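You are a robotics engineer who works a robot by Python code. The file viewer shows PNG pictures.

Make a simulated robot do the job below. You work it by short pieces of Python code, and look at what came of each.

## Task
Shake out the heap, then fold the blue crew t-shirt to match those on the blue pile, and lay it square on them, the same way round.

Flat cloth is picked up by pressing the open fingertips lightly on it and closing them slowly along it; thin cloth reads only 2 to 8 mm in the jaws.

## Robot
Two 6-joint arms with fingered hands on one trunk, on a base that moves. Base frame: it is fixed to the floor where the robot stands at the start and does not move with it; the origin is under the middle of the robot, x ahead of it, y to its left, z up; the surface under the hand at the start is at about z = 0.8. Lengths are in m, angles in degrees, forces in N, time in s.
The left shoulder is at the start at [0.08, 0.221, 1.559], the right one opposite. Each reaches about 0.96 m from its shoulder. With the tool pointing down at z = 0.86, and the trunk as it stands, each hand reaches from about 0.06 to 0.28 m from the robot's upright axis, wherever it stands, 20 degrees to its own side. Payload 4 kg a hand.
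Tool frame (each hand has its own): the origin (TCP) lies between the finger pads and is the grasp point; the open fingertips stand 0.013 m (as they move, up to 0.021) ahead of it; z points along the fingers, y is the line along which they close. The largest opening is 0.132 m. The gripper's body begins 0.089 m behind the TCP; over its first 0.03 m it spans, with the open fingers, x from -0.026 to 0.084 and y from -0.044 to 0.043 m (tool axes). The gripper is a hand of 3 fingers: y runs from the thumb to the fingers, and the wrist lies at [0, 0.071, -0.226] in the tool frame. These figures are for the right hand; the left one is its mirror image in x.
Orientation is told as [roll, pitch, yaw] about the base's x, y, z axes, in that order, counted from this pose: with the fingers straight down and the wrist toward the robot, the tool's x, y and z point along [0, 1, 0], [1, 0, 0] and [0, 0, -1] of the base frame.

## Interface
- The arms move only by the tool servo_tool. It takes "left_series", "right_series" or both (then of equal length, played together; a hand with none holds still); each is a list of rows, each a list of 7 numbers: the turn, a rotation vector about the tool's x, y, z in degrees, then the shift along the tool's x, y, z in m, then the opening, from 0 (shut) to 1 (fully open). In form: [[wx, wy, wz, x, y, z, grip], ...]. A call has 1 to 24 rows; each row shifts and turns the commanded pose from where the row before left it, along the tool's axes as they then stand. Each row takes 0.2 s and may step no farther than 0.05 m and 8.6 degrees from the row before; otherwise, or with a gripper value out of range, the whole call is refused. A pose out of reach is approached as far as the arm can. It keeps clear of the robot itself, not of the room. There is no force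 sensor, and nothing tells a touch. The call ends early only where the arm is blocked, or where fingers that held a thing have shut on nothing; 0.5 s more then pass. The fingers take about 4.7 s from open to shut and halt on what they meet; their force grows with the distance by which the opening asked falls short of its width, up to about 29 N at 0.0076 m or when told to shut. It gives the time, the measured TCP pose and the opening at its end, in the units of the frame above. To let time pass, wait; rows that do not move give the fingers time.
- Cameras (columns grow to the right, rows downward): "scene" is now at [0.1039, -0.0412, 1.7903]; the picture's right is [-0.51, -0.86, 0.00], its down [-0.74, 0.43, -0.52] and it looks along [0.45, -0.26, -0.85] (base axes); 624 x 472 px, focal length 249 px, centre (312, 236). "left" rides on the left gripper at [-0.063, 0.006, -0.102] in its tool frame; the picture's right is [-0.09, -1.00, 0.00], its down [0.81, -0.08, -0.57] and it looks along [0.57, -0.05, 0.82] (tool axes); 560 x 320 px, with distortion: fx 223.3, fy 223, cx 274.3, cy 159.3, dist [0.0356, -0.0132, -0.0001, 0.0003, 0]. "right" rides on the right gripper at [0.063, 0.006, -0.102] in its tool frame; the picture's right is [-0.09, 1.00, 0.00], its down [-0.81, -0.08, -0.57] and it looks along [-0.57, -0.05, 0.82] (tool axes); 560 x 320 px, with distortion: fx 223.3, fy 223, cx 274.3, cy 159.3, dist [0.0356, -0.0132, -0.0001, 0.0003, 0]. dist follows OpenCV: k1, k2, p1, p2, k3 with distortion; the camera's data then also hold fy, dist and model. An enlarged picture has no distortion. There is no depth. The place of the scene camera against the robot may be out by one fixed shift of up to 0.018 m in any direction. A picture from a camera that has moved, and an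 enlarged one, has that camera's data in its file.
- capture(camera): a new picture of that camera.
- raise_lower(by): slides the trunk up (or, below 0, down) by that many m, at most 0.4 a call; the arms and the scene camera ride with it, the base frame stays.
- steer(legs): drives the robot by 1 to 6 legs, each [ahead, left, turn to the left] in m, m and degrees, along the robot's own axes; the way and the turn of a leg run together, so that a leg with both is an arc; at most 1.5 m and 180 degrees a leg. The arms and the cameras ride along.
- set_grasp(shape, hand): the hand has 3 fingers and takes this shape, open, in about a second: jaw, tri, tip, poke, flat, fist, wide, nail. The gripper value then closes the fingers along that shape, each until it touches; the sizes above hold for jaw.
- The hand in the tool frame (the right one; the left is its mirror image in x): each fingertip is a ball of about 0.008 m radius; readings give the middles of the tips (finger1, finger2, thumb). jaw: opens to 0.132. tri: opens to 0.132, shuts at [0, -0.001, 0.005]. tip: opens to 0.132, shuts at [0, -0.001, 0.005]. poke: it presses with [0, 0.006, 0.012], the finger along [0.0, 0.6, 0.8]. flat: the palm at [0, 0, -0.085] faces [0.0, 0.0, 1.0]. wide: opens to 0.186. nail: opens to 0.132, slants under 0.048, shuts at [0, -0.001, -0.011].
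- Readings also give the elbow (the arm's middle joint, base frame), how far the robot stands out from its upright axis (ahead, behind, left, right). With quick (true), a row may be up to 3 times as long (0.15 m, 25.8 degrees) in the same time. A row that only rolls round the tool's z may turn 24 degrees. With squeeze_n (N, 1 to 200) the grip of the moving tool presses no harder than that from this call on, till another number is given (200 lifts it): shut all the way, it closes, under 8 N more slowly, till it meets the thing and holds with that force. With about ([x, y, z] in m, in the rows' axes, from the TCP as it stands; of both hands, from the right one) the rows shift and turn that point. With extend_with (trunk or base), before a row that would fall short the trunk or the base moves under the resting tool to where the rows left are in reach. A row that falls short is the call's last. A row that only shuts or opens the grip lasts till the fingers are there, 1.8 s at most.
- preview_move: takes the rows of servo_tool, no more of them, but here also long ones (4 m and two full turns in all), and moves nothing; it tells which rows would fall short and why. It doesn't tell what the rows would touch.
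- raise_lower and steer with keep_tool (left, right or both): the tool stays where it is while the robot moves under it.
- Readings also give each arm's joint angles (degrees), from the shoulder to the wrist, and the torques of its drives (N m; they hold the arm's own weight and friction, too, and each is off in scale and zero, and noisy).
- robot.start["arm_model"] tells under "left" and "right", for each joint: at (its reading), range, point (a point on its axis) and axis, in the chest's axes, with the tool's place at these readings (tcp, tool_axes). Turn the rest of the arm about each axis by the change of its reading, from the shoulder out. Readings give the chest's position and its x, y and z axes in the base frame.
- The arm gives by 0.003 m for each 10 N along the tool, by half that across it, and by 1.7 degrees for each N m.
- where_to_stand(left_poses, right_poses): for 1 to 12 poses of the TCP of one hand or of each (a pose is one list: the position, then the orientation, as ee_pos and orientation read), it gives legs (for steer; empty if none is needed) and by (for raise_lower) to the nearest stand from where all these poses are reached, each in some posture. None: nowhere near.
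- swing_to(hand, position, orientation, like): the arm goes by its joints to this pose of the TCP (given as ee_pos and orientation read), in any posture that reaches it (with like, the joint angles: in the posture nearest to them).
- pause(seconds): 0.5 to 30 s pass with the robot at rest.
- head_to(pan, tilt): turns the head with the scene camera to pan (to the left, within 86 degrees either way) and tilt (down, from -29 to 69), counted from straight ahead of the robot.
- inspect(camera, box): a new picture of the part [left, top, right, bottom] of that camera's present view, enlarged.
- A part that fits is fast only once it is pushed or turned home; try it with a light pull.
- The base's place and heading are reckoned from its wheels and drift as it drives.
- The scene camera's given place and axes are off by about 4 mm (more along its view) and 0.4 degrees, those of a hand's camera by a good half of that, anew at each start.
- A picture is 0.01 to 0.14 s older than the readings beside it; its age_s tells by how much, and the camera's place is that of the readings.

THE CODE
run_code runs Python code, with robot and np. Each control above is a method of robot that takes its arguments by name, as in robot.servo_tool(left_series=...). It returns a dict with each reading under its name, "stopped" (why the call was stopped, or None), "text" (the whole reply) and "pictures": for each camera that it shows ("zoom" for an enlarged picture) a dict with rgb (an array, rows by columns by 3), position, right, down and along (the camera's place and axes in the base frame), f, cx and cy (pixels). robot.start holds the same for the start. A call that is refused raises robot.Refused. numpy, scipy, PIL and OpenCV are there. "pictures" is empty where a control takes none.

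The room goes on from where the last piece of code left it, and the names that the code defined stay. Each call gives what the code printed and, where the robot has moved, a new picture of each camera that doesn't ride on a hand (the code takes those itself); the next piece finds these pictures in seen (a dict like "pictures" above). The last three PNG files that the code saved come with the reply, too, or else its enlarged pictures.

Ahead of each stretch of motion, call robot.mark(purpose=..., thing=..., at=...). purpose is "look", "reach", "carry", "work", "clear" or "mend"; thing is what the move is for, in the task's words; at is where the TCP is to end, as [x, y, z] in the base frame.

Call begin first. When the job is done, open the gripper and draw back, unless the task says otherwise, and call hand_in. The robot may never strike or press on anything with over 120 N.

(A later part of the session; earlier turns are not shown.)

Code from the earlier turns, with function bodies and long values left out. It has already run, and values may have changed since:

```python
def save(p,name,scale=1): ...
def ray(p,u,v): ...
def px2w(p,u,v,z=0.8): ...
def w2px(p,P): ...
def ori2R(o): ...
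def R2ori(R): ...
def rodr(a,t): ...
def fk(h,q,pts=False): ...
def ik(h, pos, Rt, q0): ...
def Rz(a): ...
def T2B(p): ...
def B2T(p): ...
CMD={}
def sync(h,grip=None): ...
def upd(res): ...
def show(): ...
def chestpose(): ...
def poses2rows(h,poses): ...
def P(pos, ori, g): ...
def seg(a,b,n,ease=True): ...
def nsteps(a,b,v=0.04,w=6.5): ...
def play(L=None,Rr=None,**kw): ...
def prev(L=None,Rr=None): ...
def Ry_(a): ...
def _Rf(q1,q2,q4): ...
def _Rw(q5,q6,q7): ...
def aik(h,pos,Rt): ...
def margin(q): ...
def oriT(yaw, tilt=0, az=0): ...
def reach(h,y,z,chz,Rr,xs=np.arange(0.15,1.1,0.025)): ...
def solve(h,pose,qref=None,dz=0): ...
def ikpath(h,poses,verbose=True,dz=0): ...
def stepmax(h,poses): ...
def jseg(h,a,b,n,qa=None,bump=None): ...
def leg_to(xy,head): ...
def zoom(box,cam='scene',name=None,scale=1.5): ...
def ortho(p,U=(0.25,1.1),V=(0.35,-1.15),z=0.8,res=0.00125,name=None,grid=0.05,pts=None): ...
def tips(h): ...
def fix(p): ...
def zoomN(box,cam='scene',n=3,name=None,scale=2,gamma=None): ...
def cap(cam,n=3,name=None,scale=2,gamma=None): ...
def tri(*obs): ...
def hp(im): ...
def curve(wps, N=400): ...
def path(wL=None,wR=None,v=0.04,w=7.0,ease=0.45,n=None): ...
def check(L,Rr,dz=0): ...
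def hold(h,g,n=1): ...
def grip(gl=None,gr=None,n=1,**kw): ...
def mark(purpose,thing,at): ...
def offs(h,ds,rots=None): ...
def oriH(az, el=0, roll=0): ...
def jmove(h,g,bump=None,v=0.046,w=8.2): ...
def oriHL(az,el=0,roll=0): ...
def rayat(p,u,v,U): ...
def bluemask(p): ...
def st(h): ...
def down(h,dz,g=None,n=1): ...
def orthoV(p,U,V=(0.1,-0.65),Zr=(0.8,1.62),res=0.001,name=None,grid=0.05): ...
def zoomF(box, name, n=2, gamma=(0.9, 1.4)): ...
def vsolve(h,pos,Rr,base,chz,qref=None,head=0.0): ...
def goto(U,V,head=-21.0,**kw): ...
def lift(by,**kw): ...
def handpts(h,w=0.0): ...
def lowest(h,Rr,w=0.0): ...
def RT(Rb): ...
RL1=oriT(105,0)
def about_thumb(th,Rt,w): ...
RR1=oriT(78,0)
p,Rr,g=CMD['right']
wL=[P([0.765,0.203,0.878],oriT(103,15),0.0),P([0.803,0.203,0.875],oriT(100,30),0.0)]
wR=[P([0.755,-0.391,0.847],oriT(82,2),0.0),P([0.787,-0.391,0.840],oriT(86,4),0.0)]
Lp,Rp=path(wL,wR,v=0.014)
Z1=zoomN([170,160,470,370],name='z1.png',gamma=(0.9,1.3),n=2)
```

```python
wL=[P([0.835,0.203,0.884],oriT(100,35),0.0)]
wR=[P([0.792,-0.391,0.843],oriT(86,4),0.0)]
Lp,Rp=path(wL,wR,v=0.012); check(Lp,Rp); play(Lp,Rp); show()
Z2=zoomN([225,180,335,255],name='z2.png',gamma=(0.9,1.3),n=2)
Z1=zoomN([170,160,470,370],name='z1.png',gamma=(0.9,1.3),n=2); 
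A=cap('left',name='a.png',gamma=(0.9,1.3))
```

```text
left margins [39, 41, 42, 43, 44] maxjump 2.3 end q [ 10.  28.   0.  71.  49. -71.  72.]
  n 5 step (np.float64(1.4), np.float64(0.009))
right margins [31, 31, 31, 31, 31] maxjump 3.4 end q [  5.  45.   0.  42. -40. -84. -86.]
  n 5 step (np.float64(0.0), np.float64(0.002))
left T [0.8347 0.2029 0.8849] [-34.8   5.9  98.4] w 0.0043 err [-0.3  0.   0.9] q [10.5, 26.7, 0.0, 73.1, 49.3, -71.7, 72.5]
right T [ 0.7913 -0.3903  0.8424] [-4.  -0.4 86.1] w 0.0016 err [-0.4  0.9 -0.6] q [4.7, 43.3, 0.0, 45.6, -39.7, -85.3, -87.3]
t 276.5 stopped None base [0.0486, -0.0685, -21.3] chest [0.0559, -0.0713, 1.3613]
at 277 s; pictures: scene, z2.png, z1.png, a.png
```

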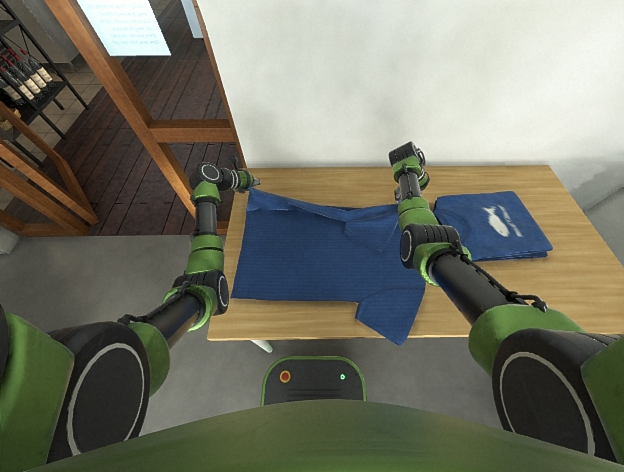

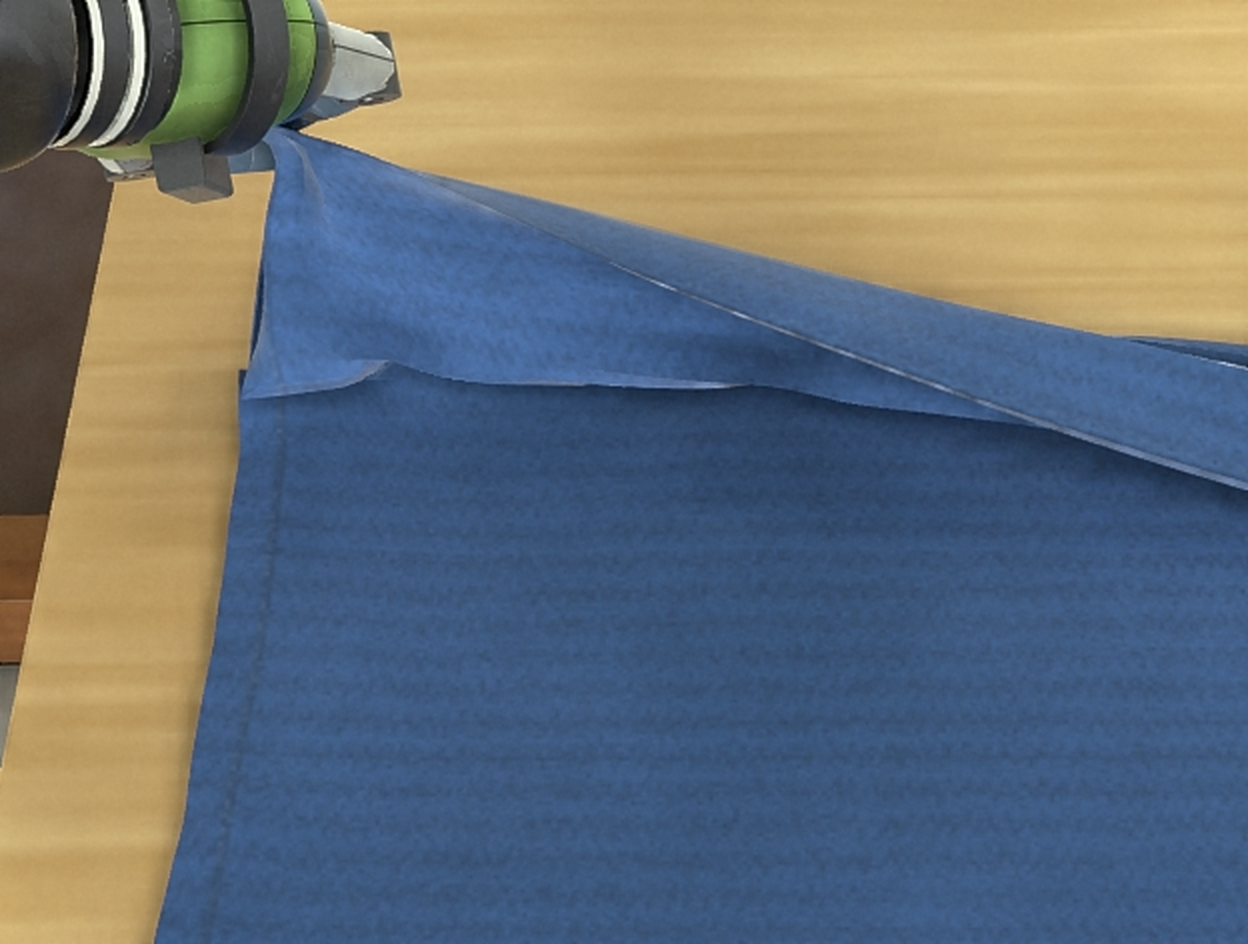

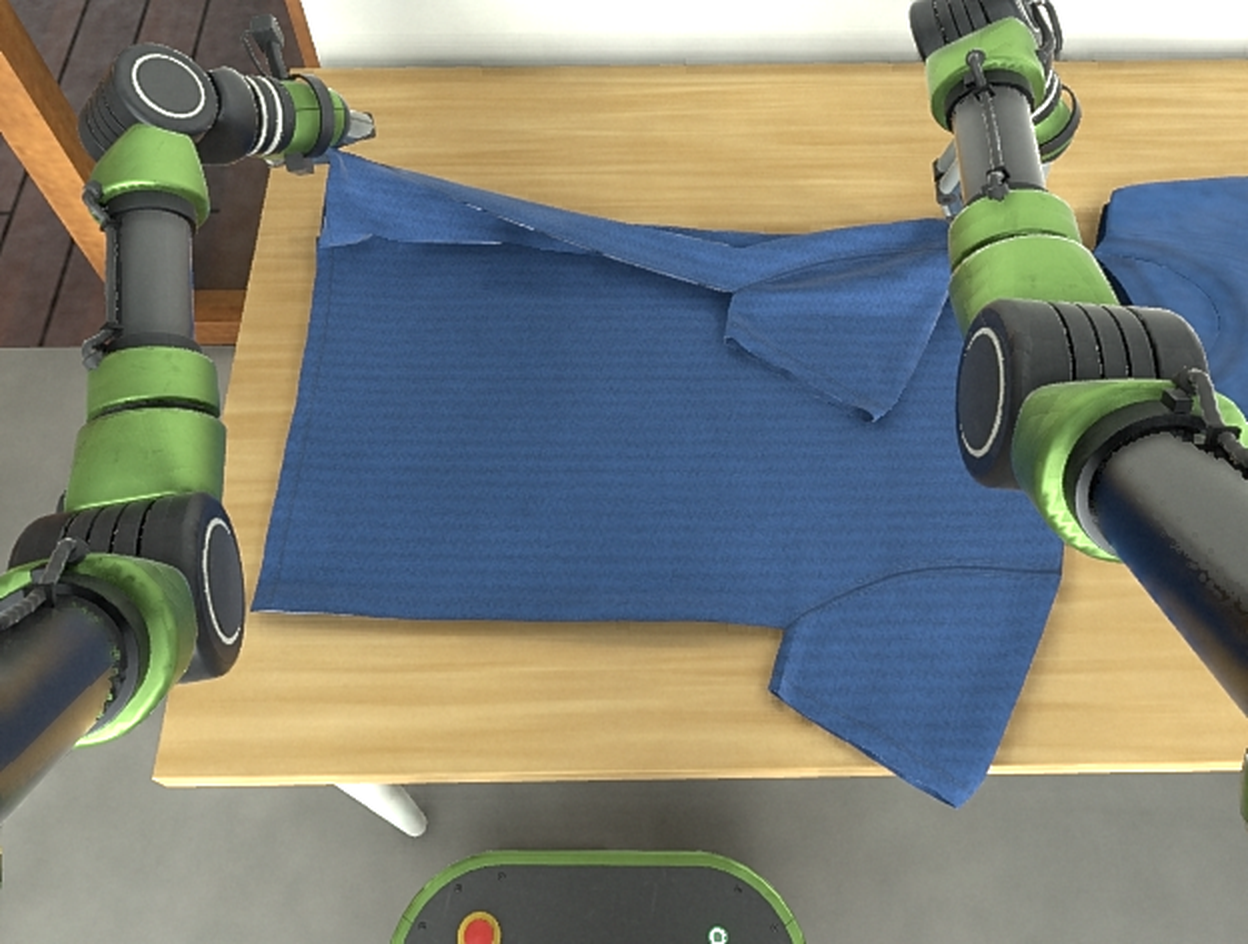

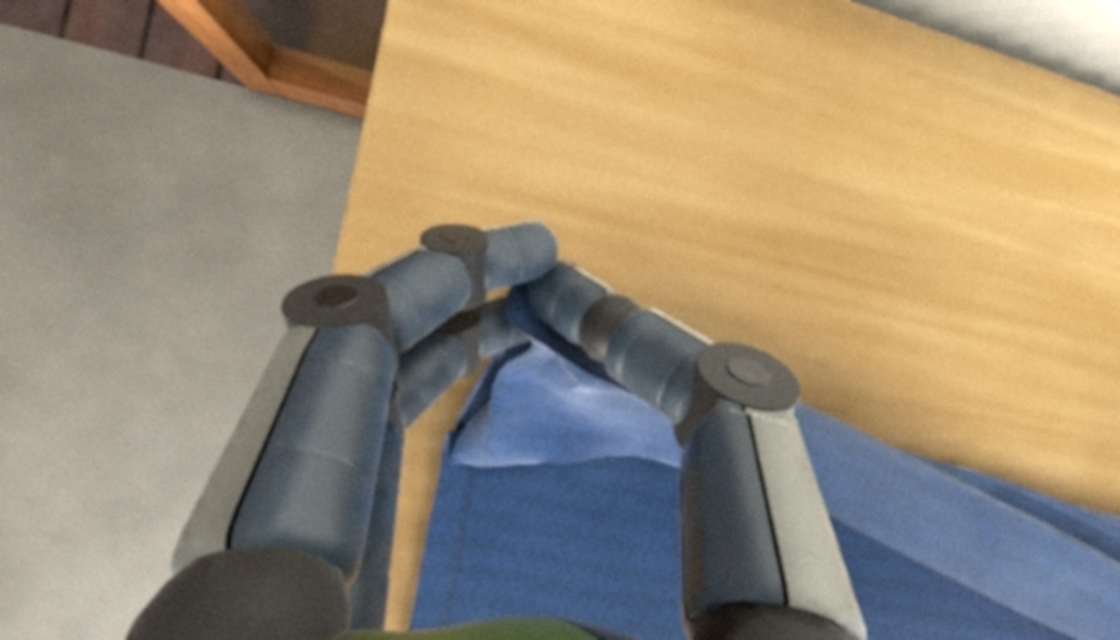

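```python
RLe=oriT(100,68)
wL=[P([0.797,0.204,0.893],oriT(100,48),0.0),P([0.762,0.205,0.878],oriT(100,60),0.0),P([0.738,0.206,0.852],RLe,0.0)]
wR=[P([0.791,-0.392,0.839],oriT(86,4),0.0),P([0.787,-0.393,0.833],oriT(86,2),0.0),P([0.783,-0.394,0.829],oriT(86,0),0.0)]
Lp,Rp=path(wL,wR,v=0.016); check(Lp,Rp); print(lowest('left',RLe,0.03))
play(Lp,Rp); show()
Z2=zoomN([225,180,335,255],name='z2.png',gamma=(0.9,1.3),n=2)
Z1=zoomN([170,160,470,370],name='z1.png',gamma=(0.9,1.3),n=2); ortho(Z1,(0.45,0.9),(0.3,-0.55),0.812,0.0007,name='o.png')
A=cap('left',name='a.png',gamma=(0.9,1.3))
```

```text
left margins [44, 46, 48, 51, 54, 57, 59, 60, 60] maxjump 8.4 end q [ 15.   1.   0.  85.  80. -55.  24.]
  n 9 step (np.float64(5.1), np.float64(0.015))
right margins [31, 31, 31, 32, 32, 32, 32, 32, 31] maxjump 3.6 end q [  5.  48.   0.  33. -41. -83. -85.]
  n 9 step (np.float64(0.9), np.float64(0.003))
-0.01953014699002587
left T [0.7379 0.206  0.8531] [-67.7   9.6  93.7] w 0.004 err [-0.1  0.1  1.1] q [15.6, 0.8, 0.0, 85.5, 80.1, -55.6, 24.5]
right T [ 0.7828 -0.3939  0.8288] [-0.  -0.2 86.1] w 0.0016 err [-0.2  0.1 -0.2] q [5.0, 46.6, 0.0, 37.2, -40.0, -84.3, -86.8]
t 279.4 stopped None base [0.0486, -0.0685, -21.3] chest [0.055, -0.071, 1.3613]
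at 279 s; pictures: scene, z1.png, o.png, a.png
```

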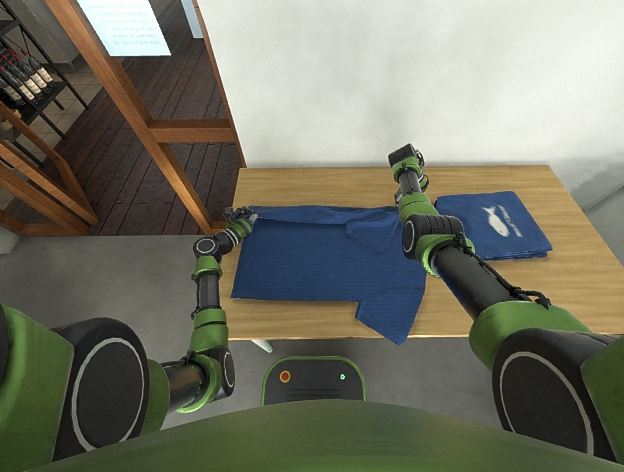

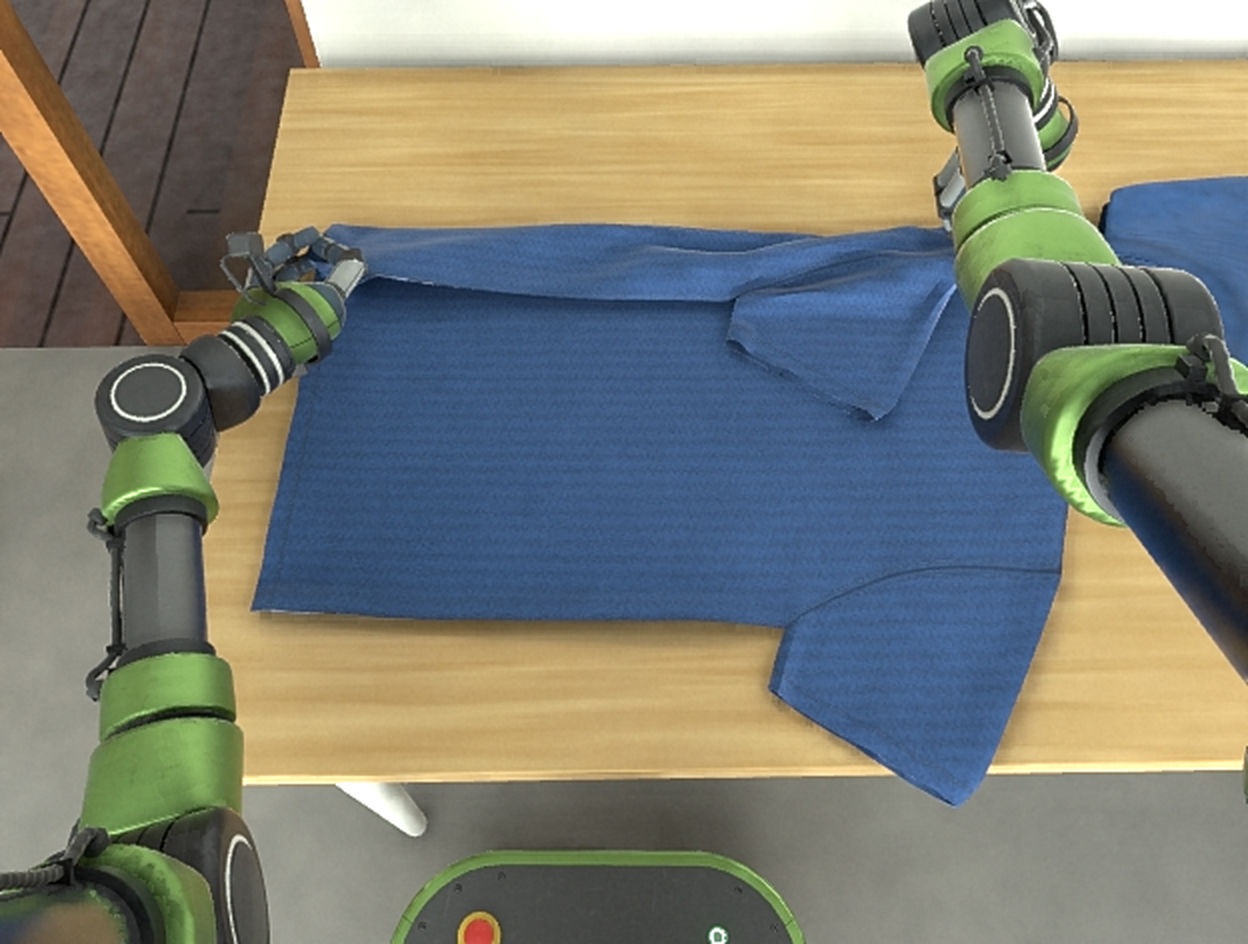

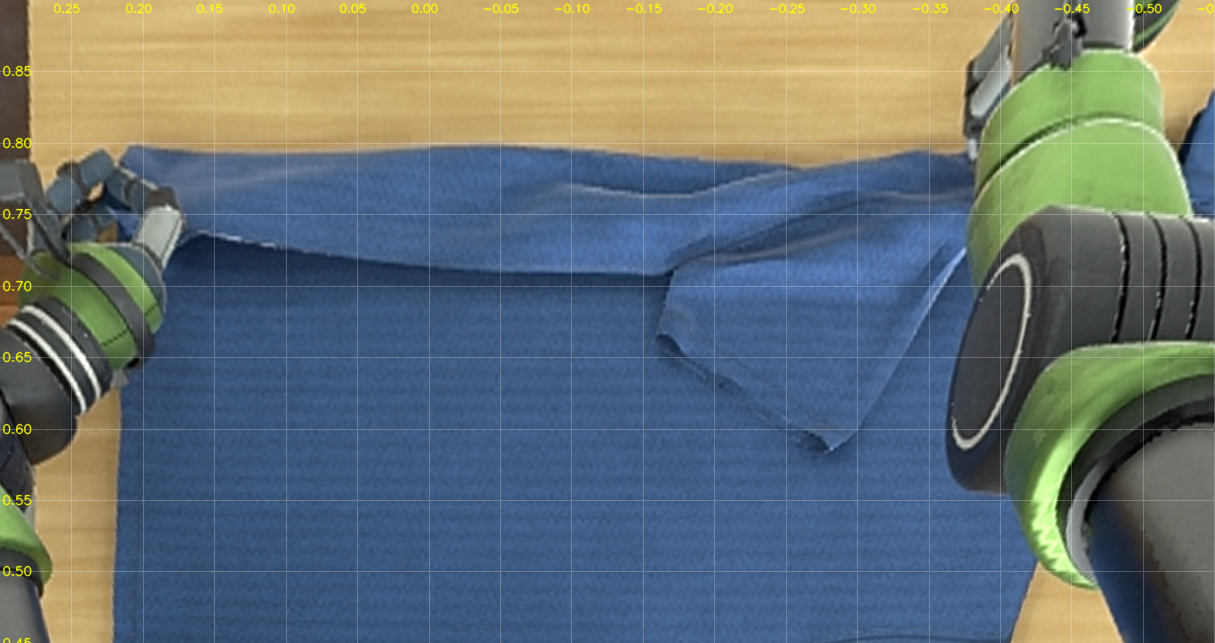

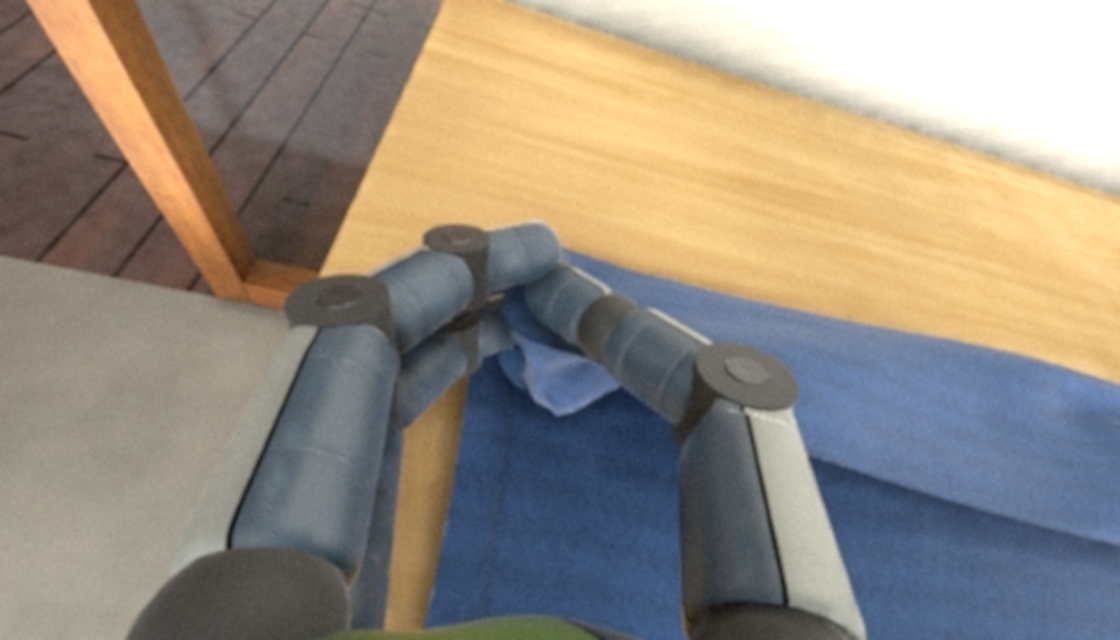

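```python
mark('clear','far side fold of the t-shirt',[0.70,-0.39,0.89])
wL=[P([0.731,0.207,0.849],RLe,0.17)]; wR=[P([0.783,-0.394,0.830],oriT(86,0),0.2)]
Lp,Rp=path(wL,wR,n=5); play(Lp,Rp); grip(0.2,0.22,1)
A=cap('left',name='a.png',gamma=(0.9,1.3)); B=cap('right',name='b.png',gamma=(0.9,1.3))
Z1=zoomN([170,160,470,370],name='z1.png',gamma=(0.9,1.3),n=2); show()
```

```text
left T [0.7312 0.2068 0.8498] [-67.6   9.6  93.7] w 0.0252 err [ 0.1 -0.3  0.8] q [16.0, -0.1, 0.0, 86.0, 80.4, -55.9, 23.9]
right T [ 0.7832 -0.3941  0.8295] [-0.  -0.2 86.1] w 0.0277 err [ 0.2 -0.2 -0.5] q [5.0, 46.7, 0.0, 37.1, -40.0, -84.3, -86.8]
t 281.3 stopped None base [0.0486, -0.0685, -21.3] chest [0.055, -0.071, 1.3613]
at 281 s; pictures: scene, a.png, b.png, z1.png
```

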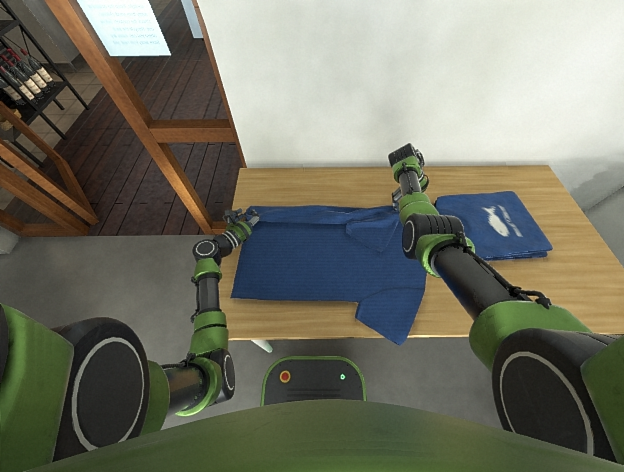

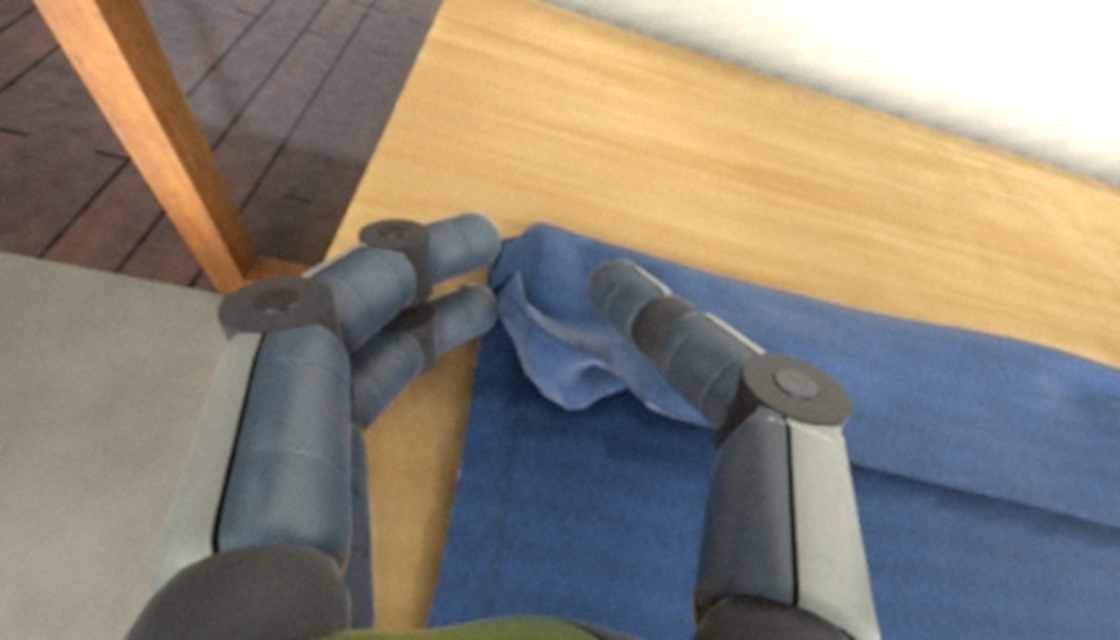

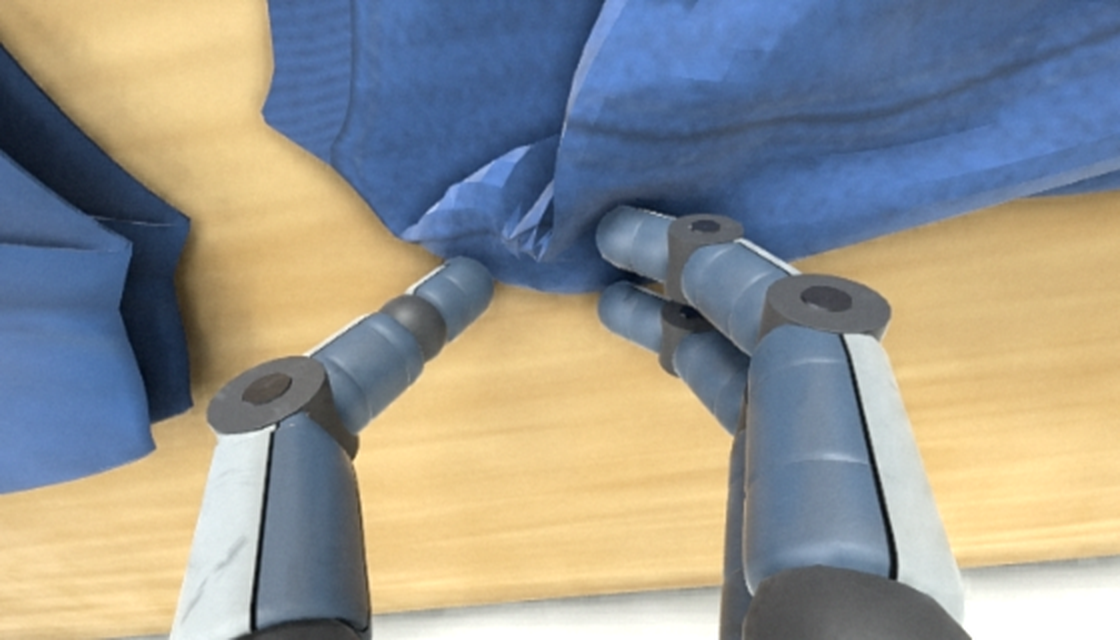

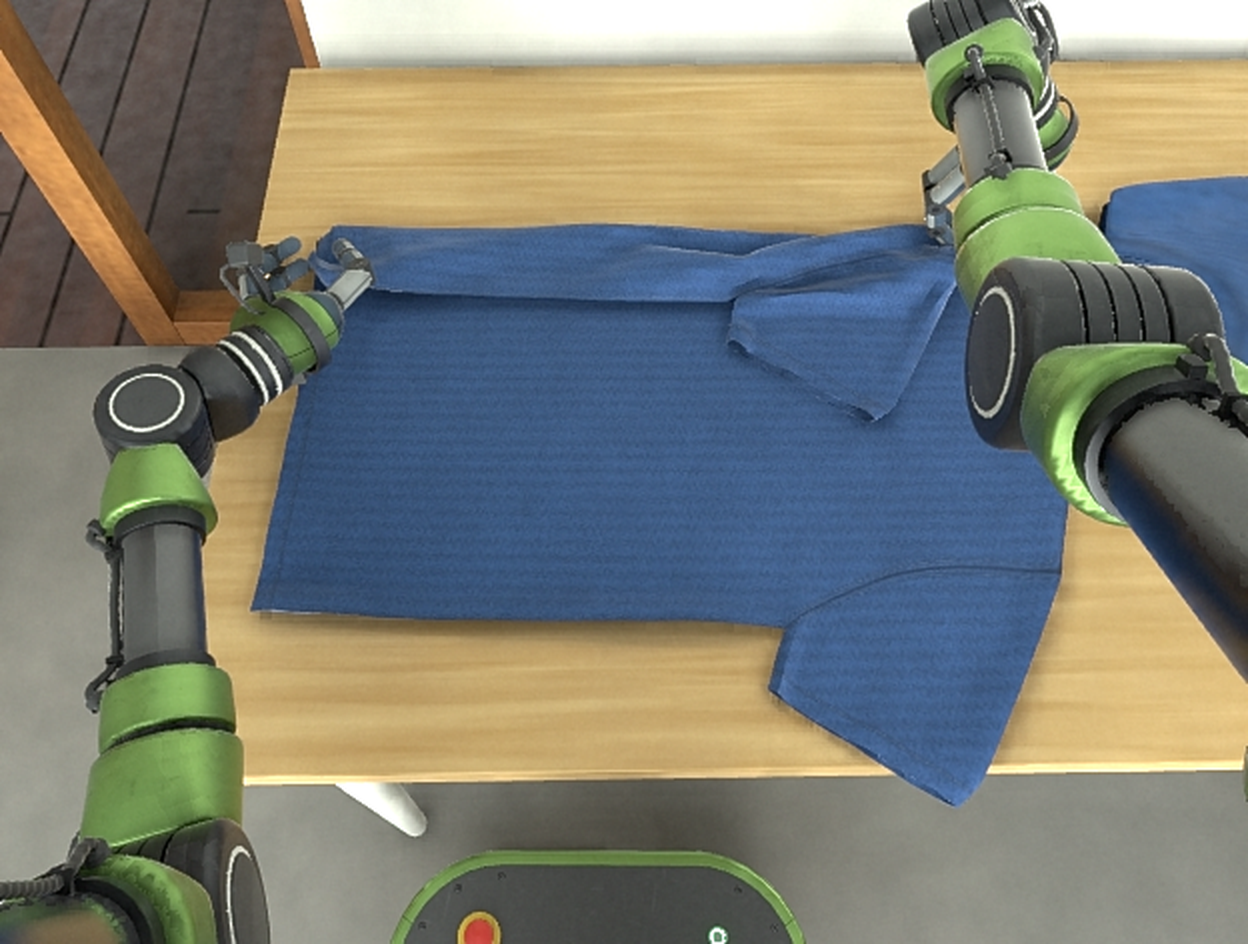

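```python
wL=[P([0.69,0.212,0.858],RLe,0.22),P([0.62,0.22,0.89],oriT(110,50),0.25)]
wR=[P([0.778,-0.394,0.865],oriT(88,4),0.22),P([0.66,-0.41,0.915],oriT(100,25,30),0.25)]
Lp,Rp=path(wL,wR,v=0.03); check(Lp,Rp); play(Lp,Rp); show()
Z1=zoomN([170,160,470,370],name='z1.png',gamma=(0.9,1.3),n=2); 
Z2=zoomN([225,190,315,255],name='z2.png',gamma=(0.9,1.3),n=2)
B=cap('right',name='b.png',gamma=(0.9,1.3))
```

```text
left margins [59, 55, 49, 43, 39, 36, 34, 34] maxjump 9.1 end q [ 22. -12.   0. 113.  64. -67.  62.]
  n 8 step (np.float64(5.1), np.float64(0.026))
right margins [30, 27, 27, 27, 27, 28, 30, 30] maxjump 14.7 end q [  16.   11.    0.  107.  -19.  -85. -112.]
  n 8 step (np.float64(6.0), np.float64(0.028))
left T [0.6198 0.2194 0.8901] [-48.4  15.1 103.2] w 0.0308 err [-0.4 -0.5  0.1] q [22.1, -12.7, 0.0, 114.0, 64.1, -67.7, 61.5]
right T [ 0.6597 -0.4104  0.9142] [-23.4  -8.4 102. ] w 0.0301 err [-0.4 -0.3 -0.8] q [16.5, 11.0, 0.0, 107.5, -18.8, -85.2, -112.7]
t 284.3 stopped None base [0.0486, -0.0685, -21.3] chest [0.0535, -0.0706, 1.3613]
at 284 s; pictures: scene, z1.png, z2.png, b.png
```

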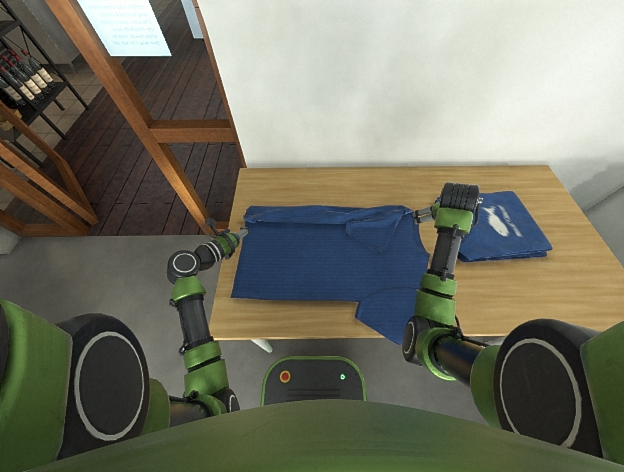

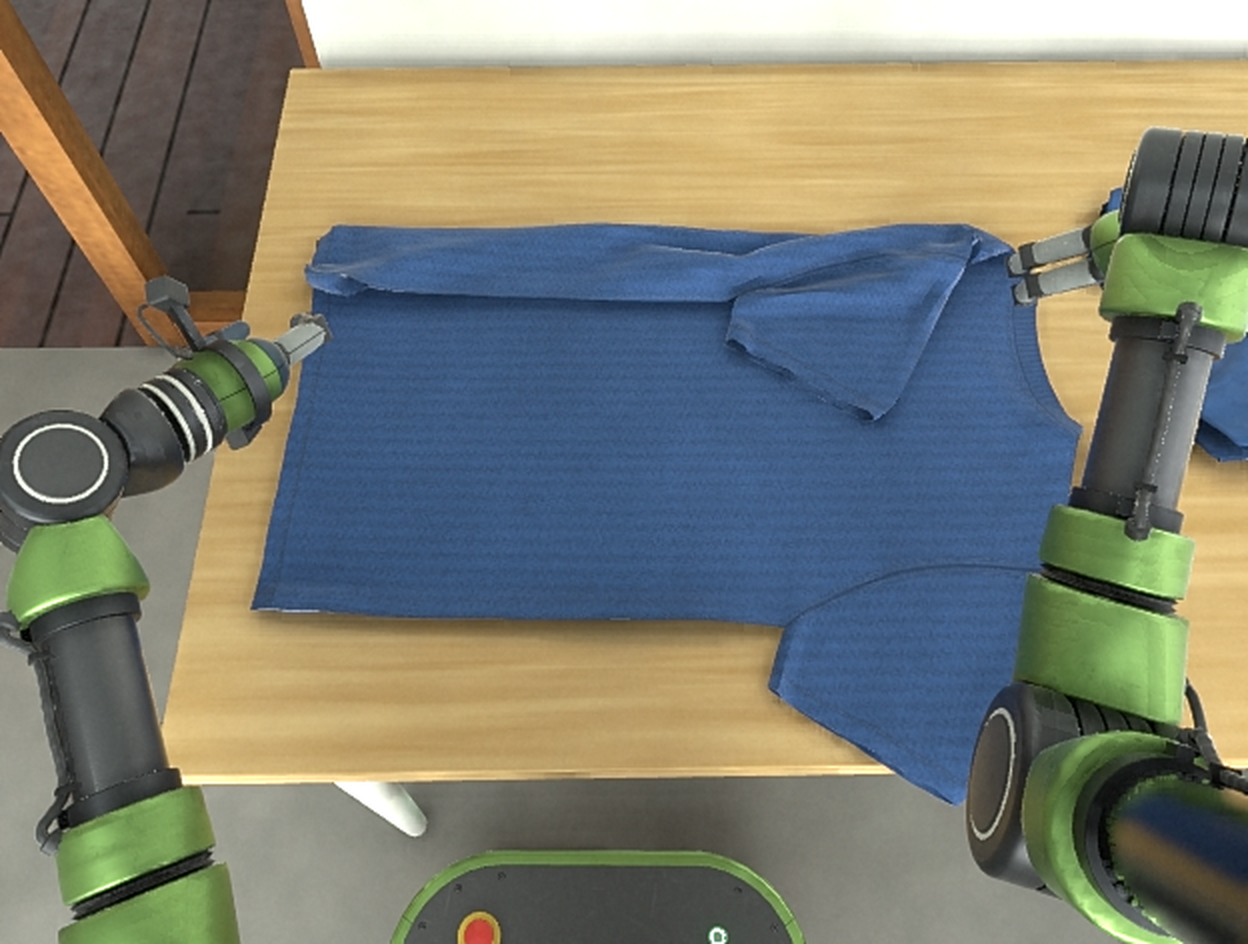

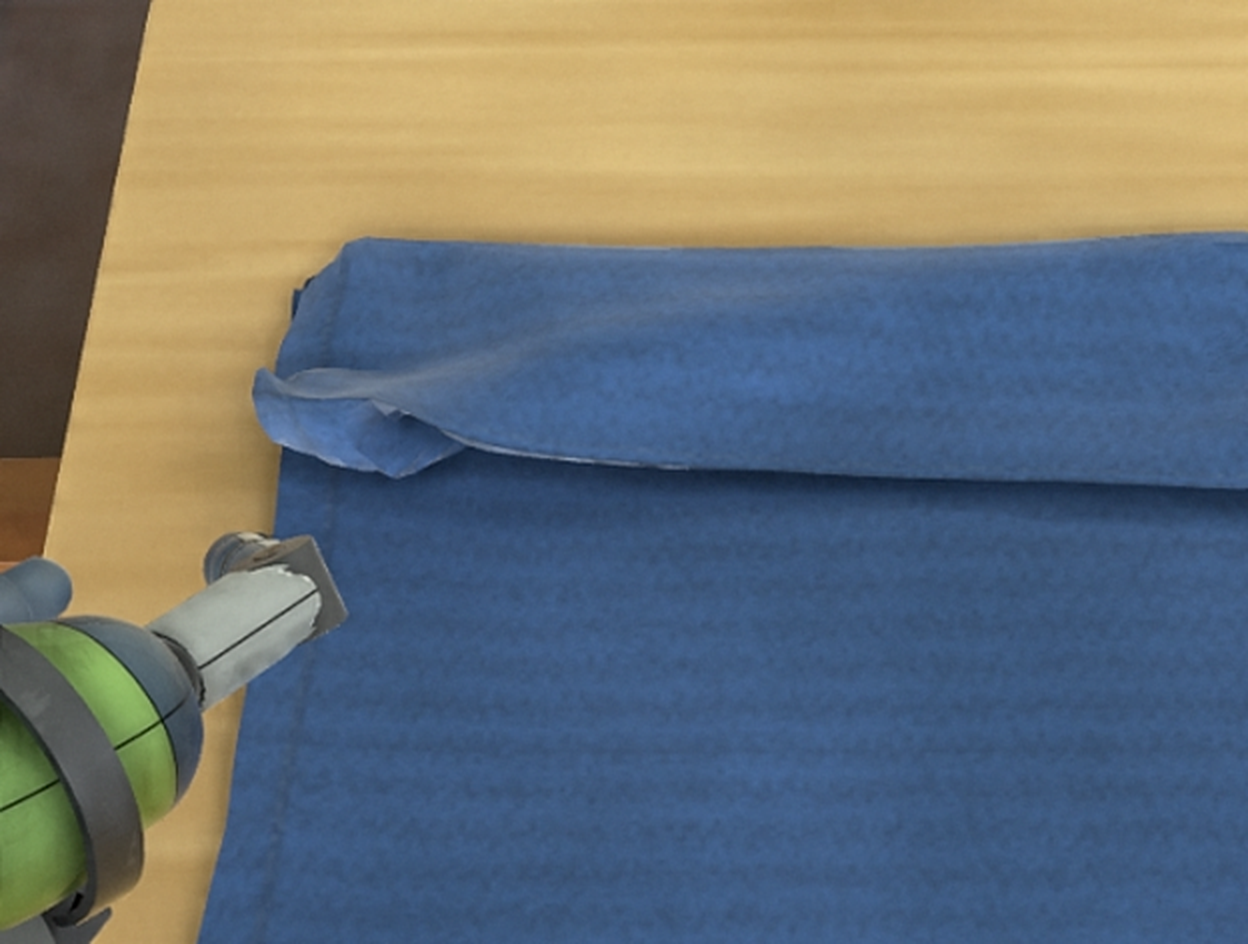

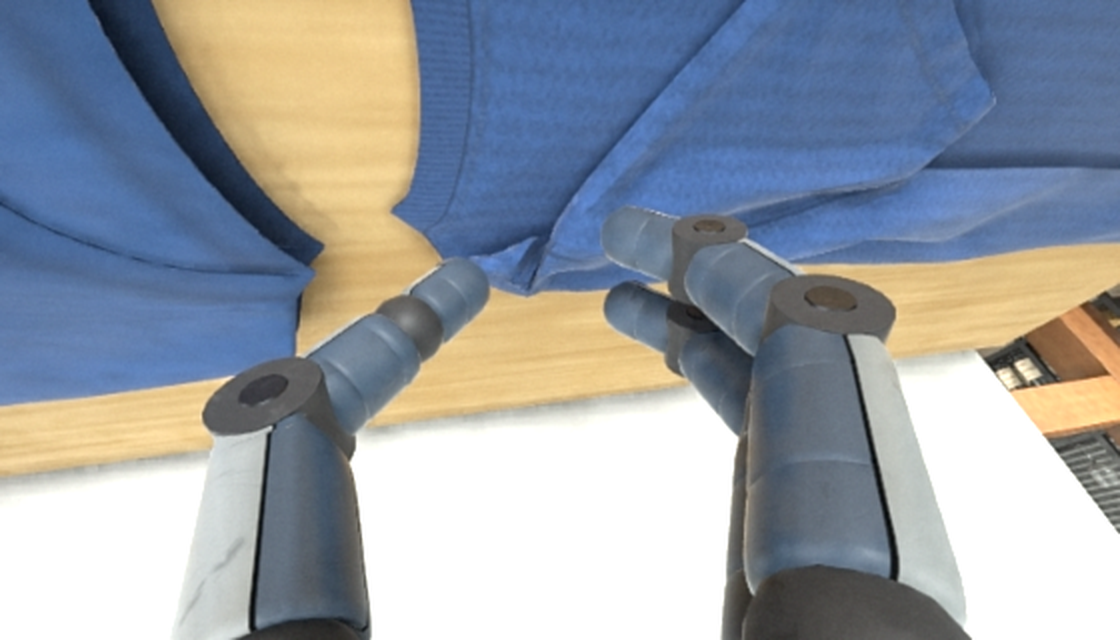

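```python
Z3=zoomN([320,195,430,265],name='z3.png',gamma=(0.9,1.3),n=3)
Z5=zoomN([170,0,530,190],cam='right',name='z5.png',gamma=(0.9,1.3),n=3)
ortho(Z1,(0.45,0.9),(0.3,-0.55),0.812,0.0007,name='o.png')
```

```text
at 284 s; pictures: z3.png, z5.png, o.png
```

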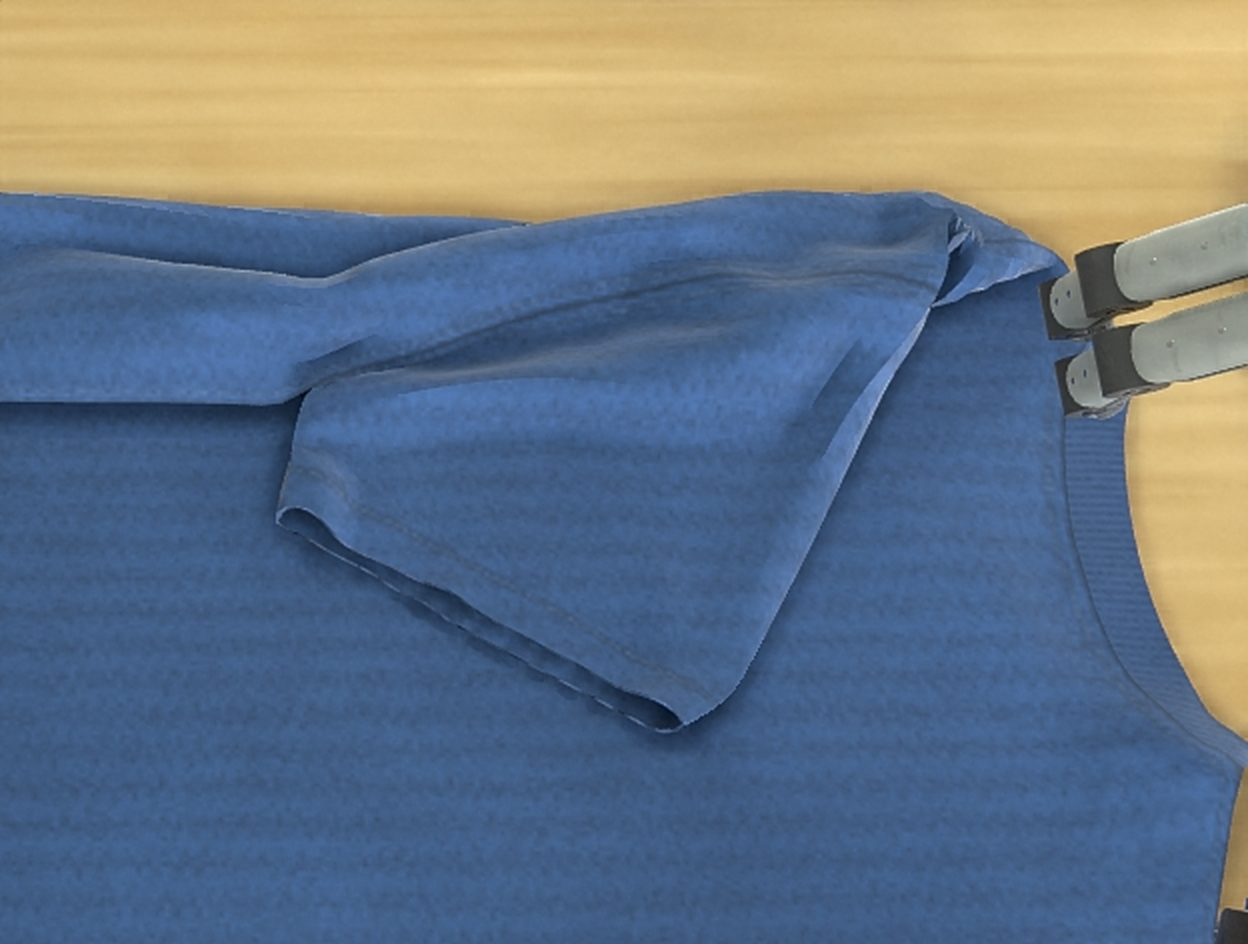

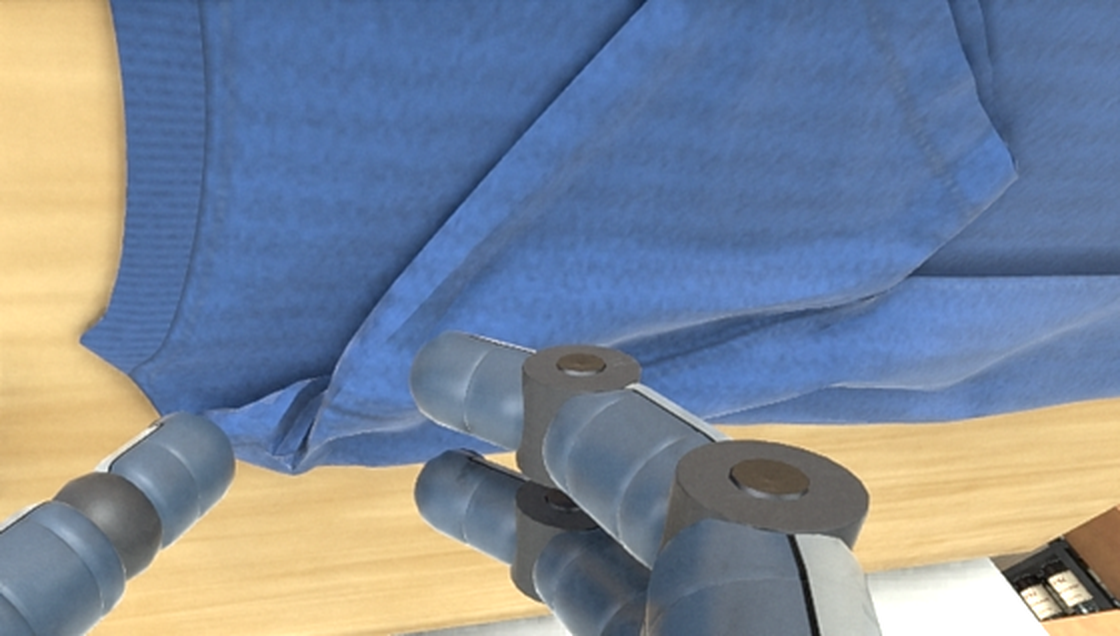

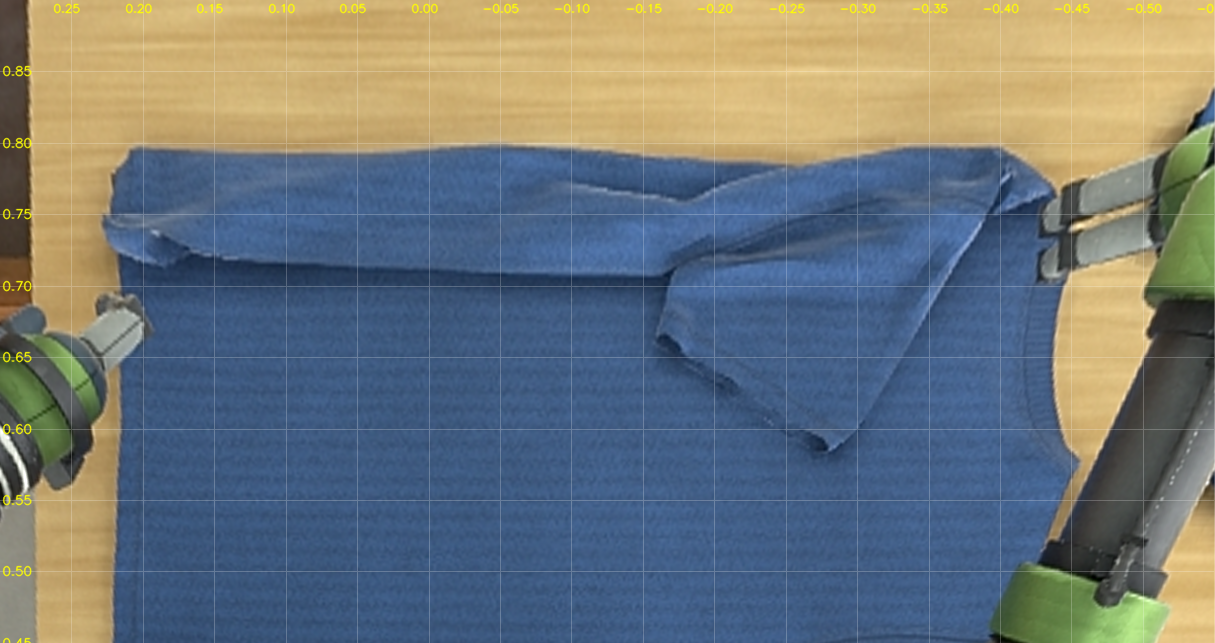

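```python
for u,v in ((683,725),(668,732),(740,685),(640,690)):
    print([B2T(px2w(Z3,u/2,v/2,z)).round(3).tolist() for z in (0.81,0.818)])
RR2=oriT(102,0)
wR=[P([0.61,-0.30,0.875],oriT(102,6,20),0.29),P([0.601,-0.281,0.84],RR2,0.29)]
Lp,Rp=path(None,wR,v=0.03); check(Lp,Rp)
mark('mend','tip of the far sleeve',[0.601,-0.281,0.821])
play(Lp,Rp); show()
Z5=zoomN([160,40,400,240],cam='right',name='z5.png',gamma=(0.9,1.3),n=3)
```

```text
[[0.586, -0.281, 0.81], [0.582, -0.278, 0.818]]
[[0.584, -0.276, 0.81], [0.58, -0.273, 0.818]]
[[0.601, -0.301, 0.81], [0.596, -0.298, 0.818]]
[[0.599, -0.269, 0.81], [0.594, -0.267, 0.818]]
right margins [29, 26, 23, 20, 18, 16, 15, 15] maxjump 4.2 end q [  -7.   10.    0.   97.  -41. -100. -105.]
  n 8 step (np.float64(4.6), np.float64(0.026))
left T [0.6199 0.2198 0.8901] [-48.4  15.1 103.2] w 0.0308 err [-0.2 -0.2  0.1] q [22.1, -12.7, 0.0, 114.0, 64.1, -67.7, 61.5]
right T [ 0.5999 -0.281   0.8398] [ 1.000e-01 -1.000e-01  1.021e+02] w 0.0362 err [-1.   0.4 -0.2] q [-7.4, 9.3, 0.0, 98.6, -40.6, -100.7, -105.2]
t 286.3 stopped None base [0.0486, -0.0685, -21.3] chest [0.0537, -0.0702, 1.3613]
at 286 s; pictures: scene, z5.png
```

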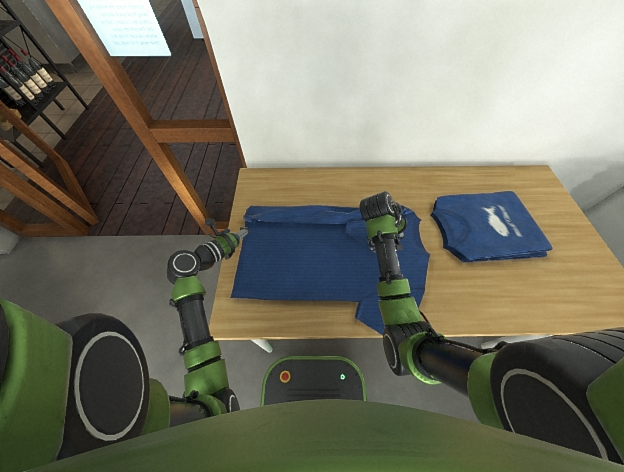

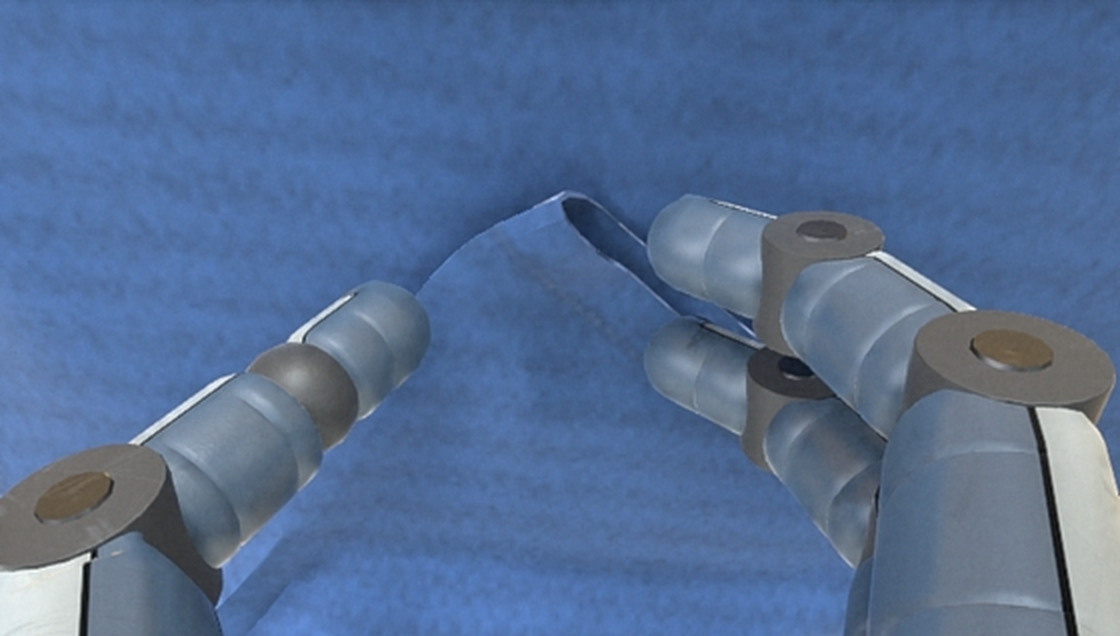

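```python
print(tri((Z3,683/2,724/2),(Z5,562/2,200/2)), tri((Z3,672/2,733/2),(Z5,572/2,192/2)), tri((Z3,640/2,692/2),(Z5,610/2,260/2)))
for u,v in ((562,197),(470,240),(420,290),(610,260),(670,312)):
    print(B2T(px2w(Z5,u/2,v/2,0.814)).round(3))
```

```text
(array([ 0.5855, -0.2795,  0.8139]), [0.0009, 0.0009]) (array([ 0.5858, -0.2774,  0.8077]), [0.0011, 0.0011]) (array([ 0.5973, -0.2682,  0.8127]), [0.0006, 0.0006])
[ 0.586 -0.279  0.814]
[ 0.596 -0.296  0.814]
[ 0.608 -0.305  0.814]
[ 0.597 -0.268  0.814]
[ 0.607 -0.254  0.814]
at 286 s; pictures: none, as the robot has not moved
```

```python
Lp,Rp=path(None,[P([0.605,-0.280,0.8205],RR2,0.27)],v=0.008); play(Lp,Rp)
Lp,Rp=path(None,[P([0.605,-0.280,0.8188],RR2,0.0)],n=8); play(Lp,Rp); grip(None,0,1)
p,Rr,g=CMD['right']; print(((tips('right')-p)@Rr).round(4).tolist())
Z5=zoomN([160,40,400,240],cam='right',name='z5.png',gamma=(0.9,1.3),n=2)
show()
```

```text
[[0.0134, 0.0069, 0.0026], [-0.0101, 0.0054, 0.0014], [0.0013, -0.0042, -0.0012]]
left T [0.6198 0.2197 0.89  ] [-48.4  15.1 103.2] w 0.0308 err [-0.3 -0.2  0. ] q [22.1, -12.7, 0.0, 114.0, 64.1, -67.7, 61.5]
right T [ 0.6038 -0.28    0.8188] [ 1.000e-01 -1.000e-01  1.021e+02] w 0.0067 err [-1.2  0.4  0. ] q [-7.5, 9.3, 0.0, 95.0, -40.2, -98.0, -102.8]
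t 290.1 stopped None base [0.0486, -0.0685, -21.3] chest [0.0537, -0.0701, 1.3613]
at 290 s; pictures: scene, z5.png
```

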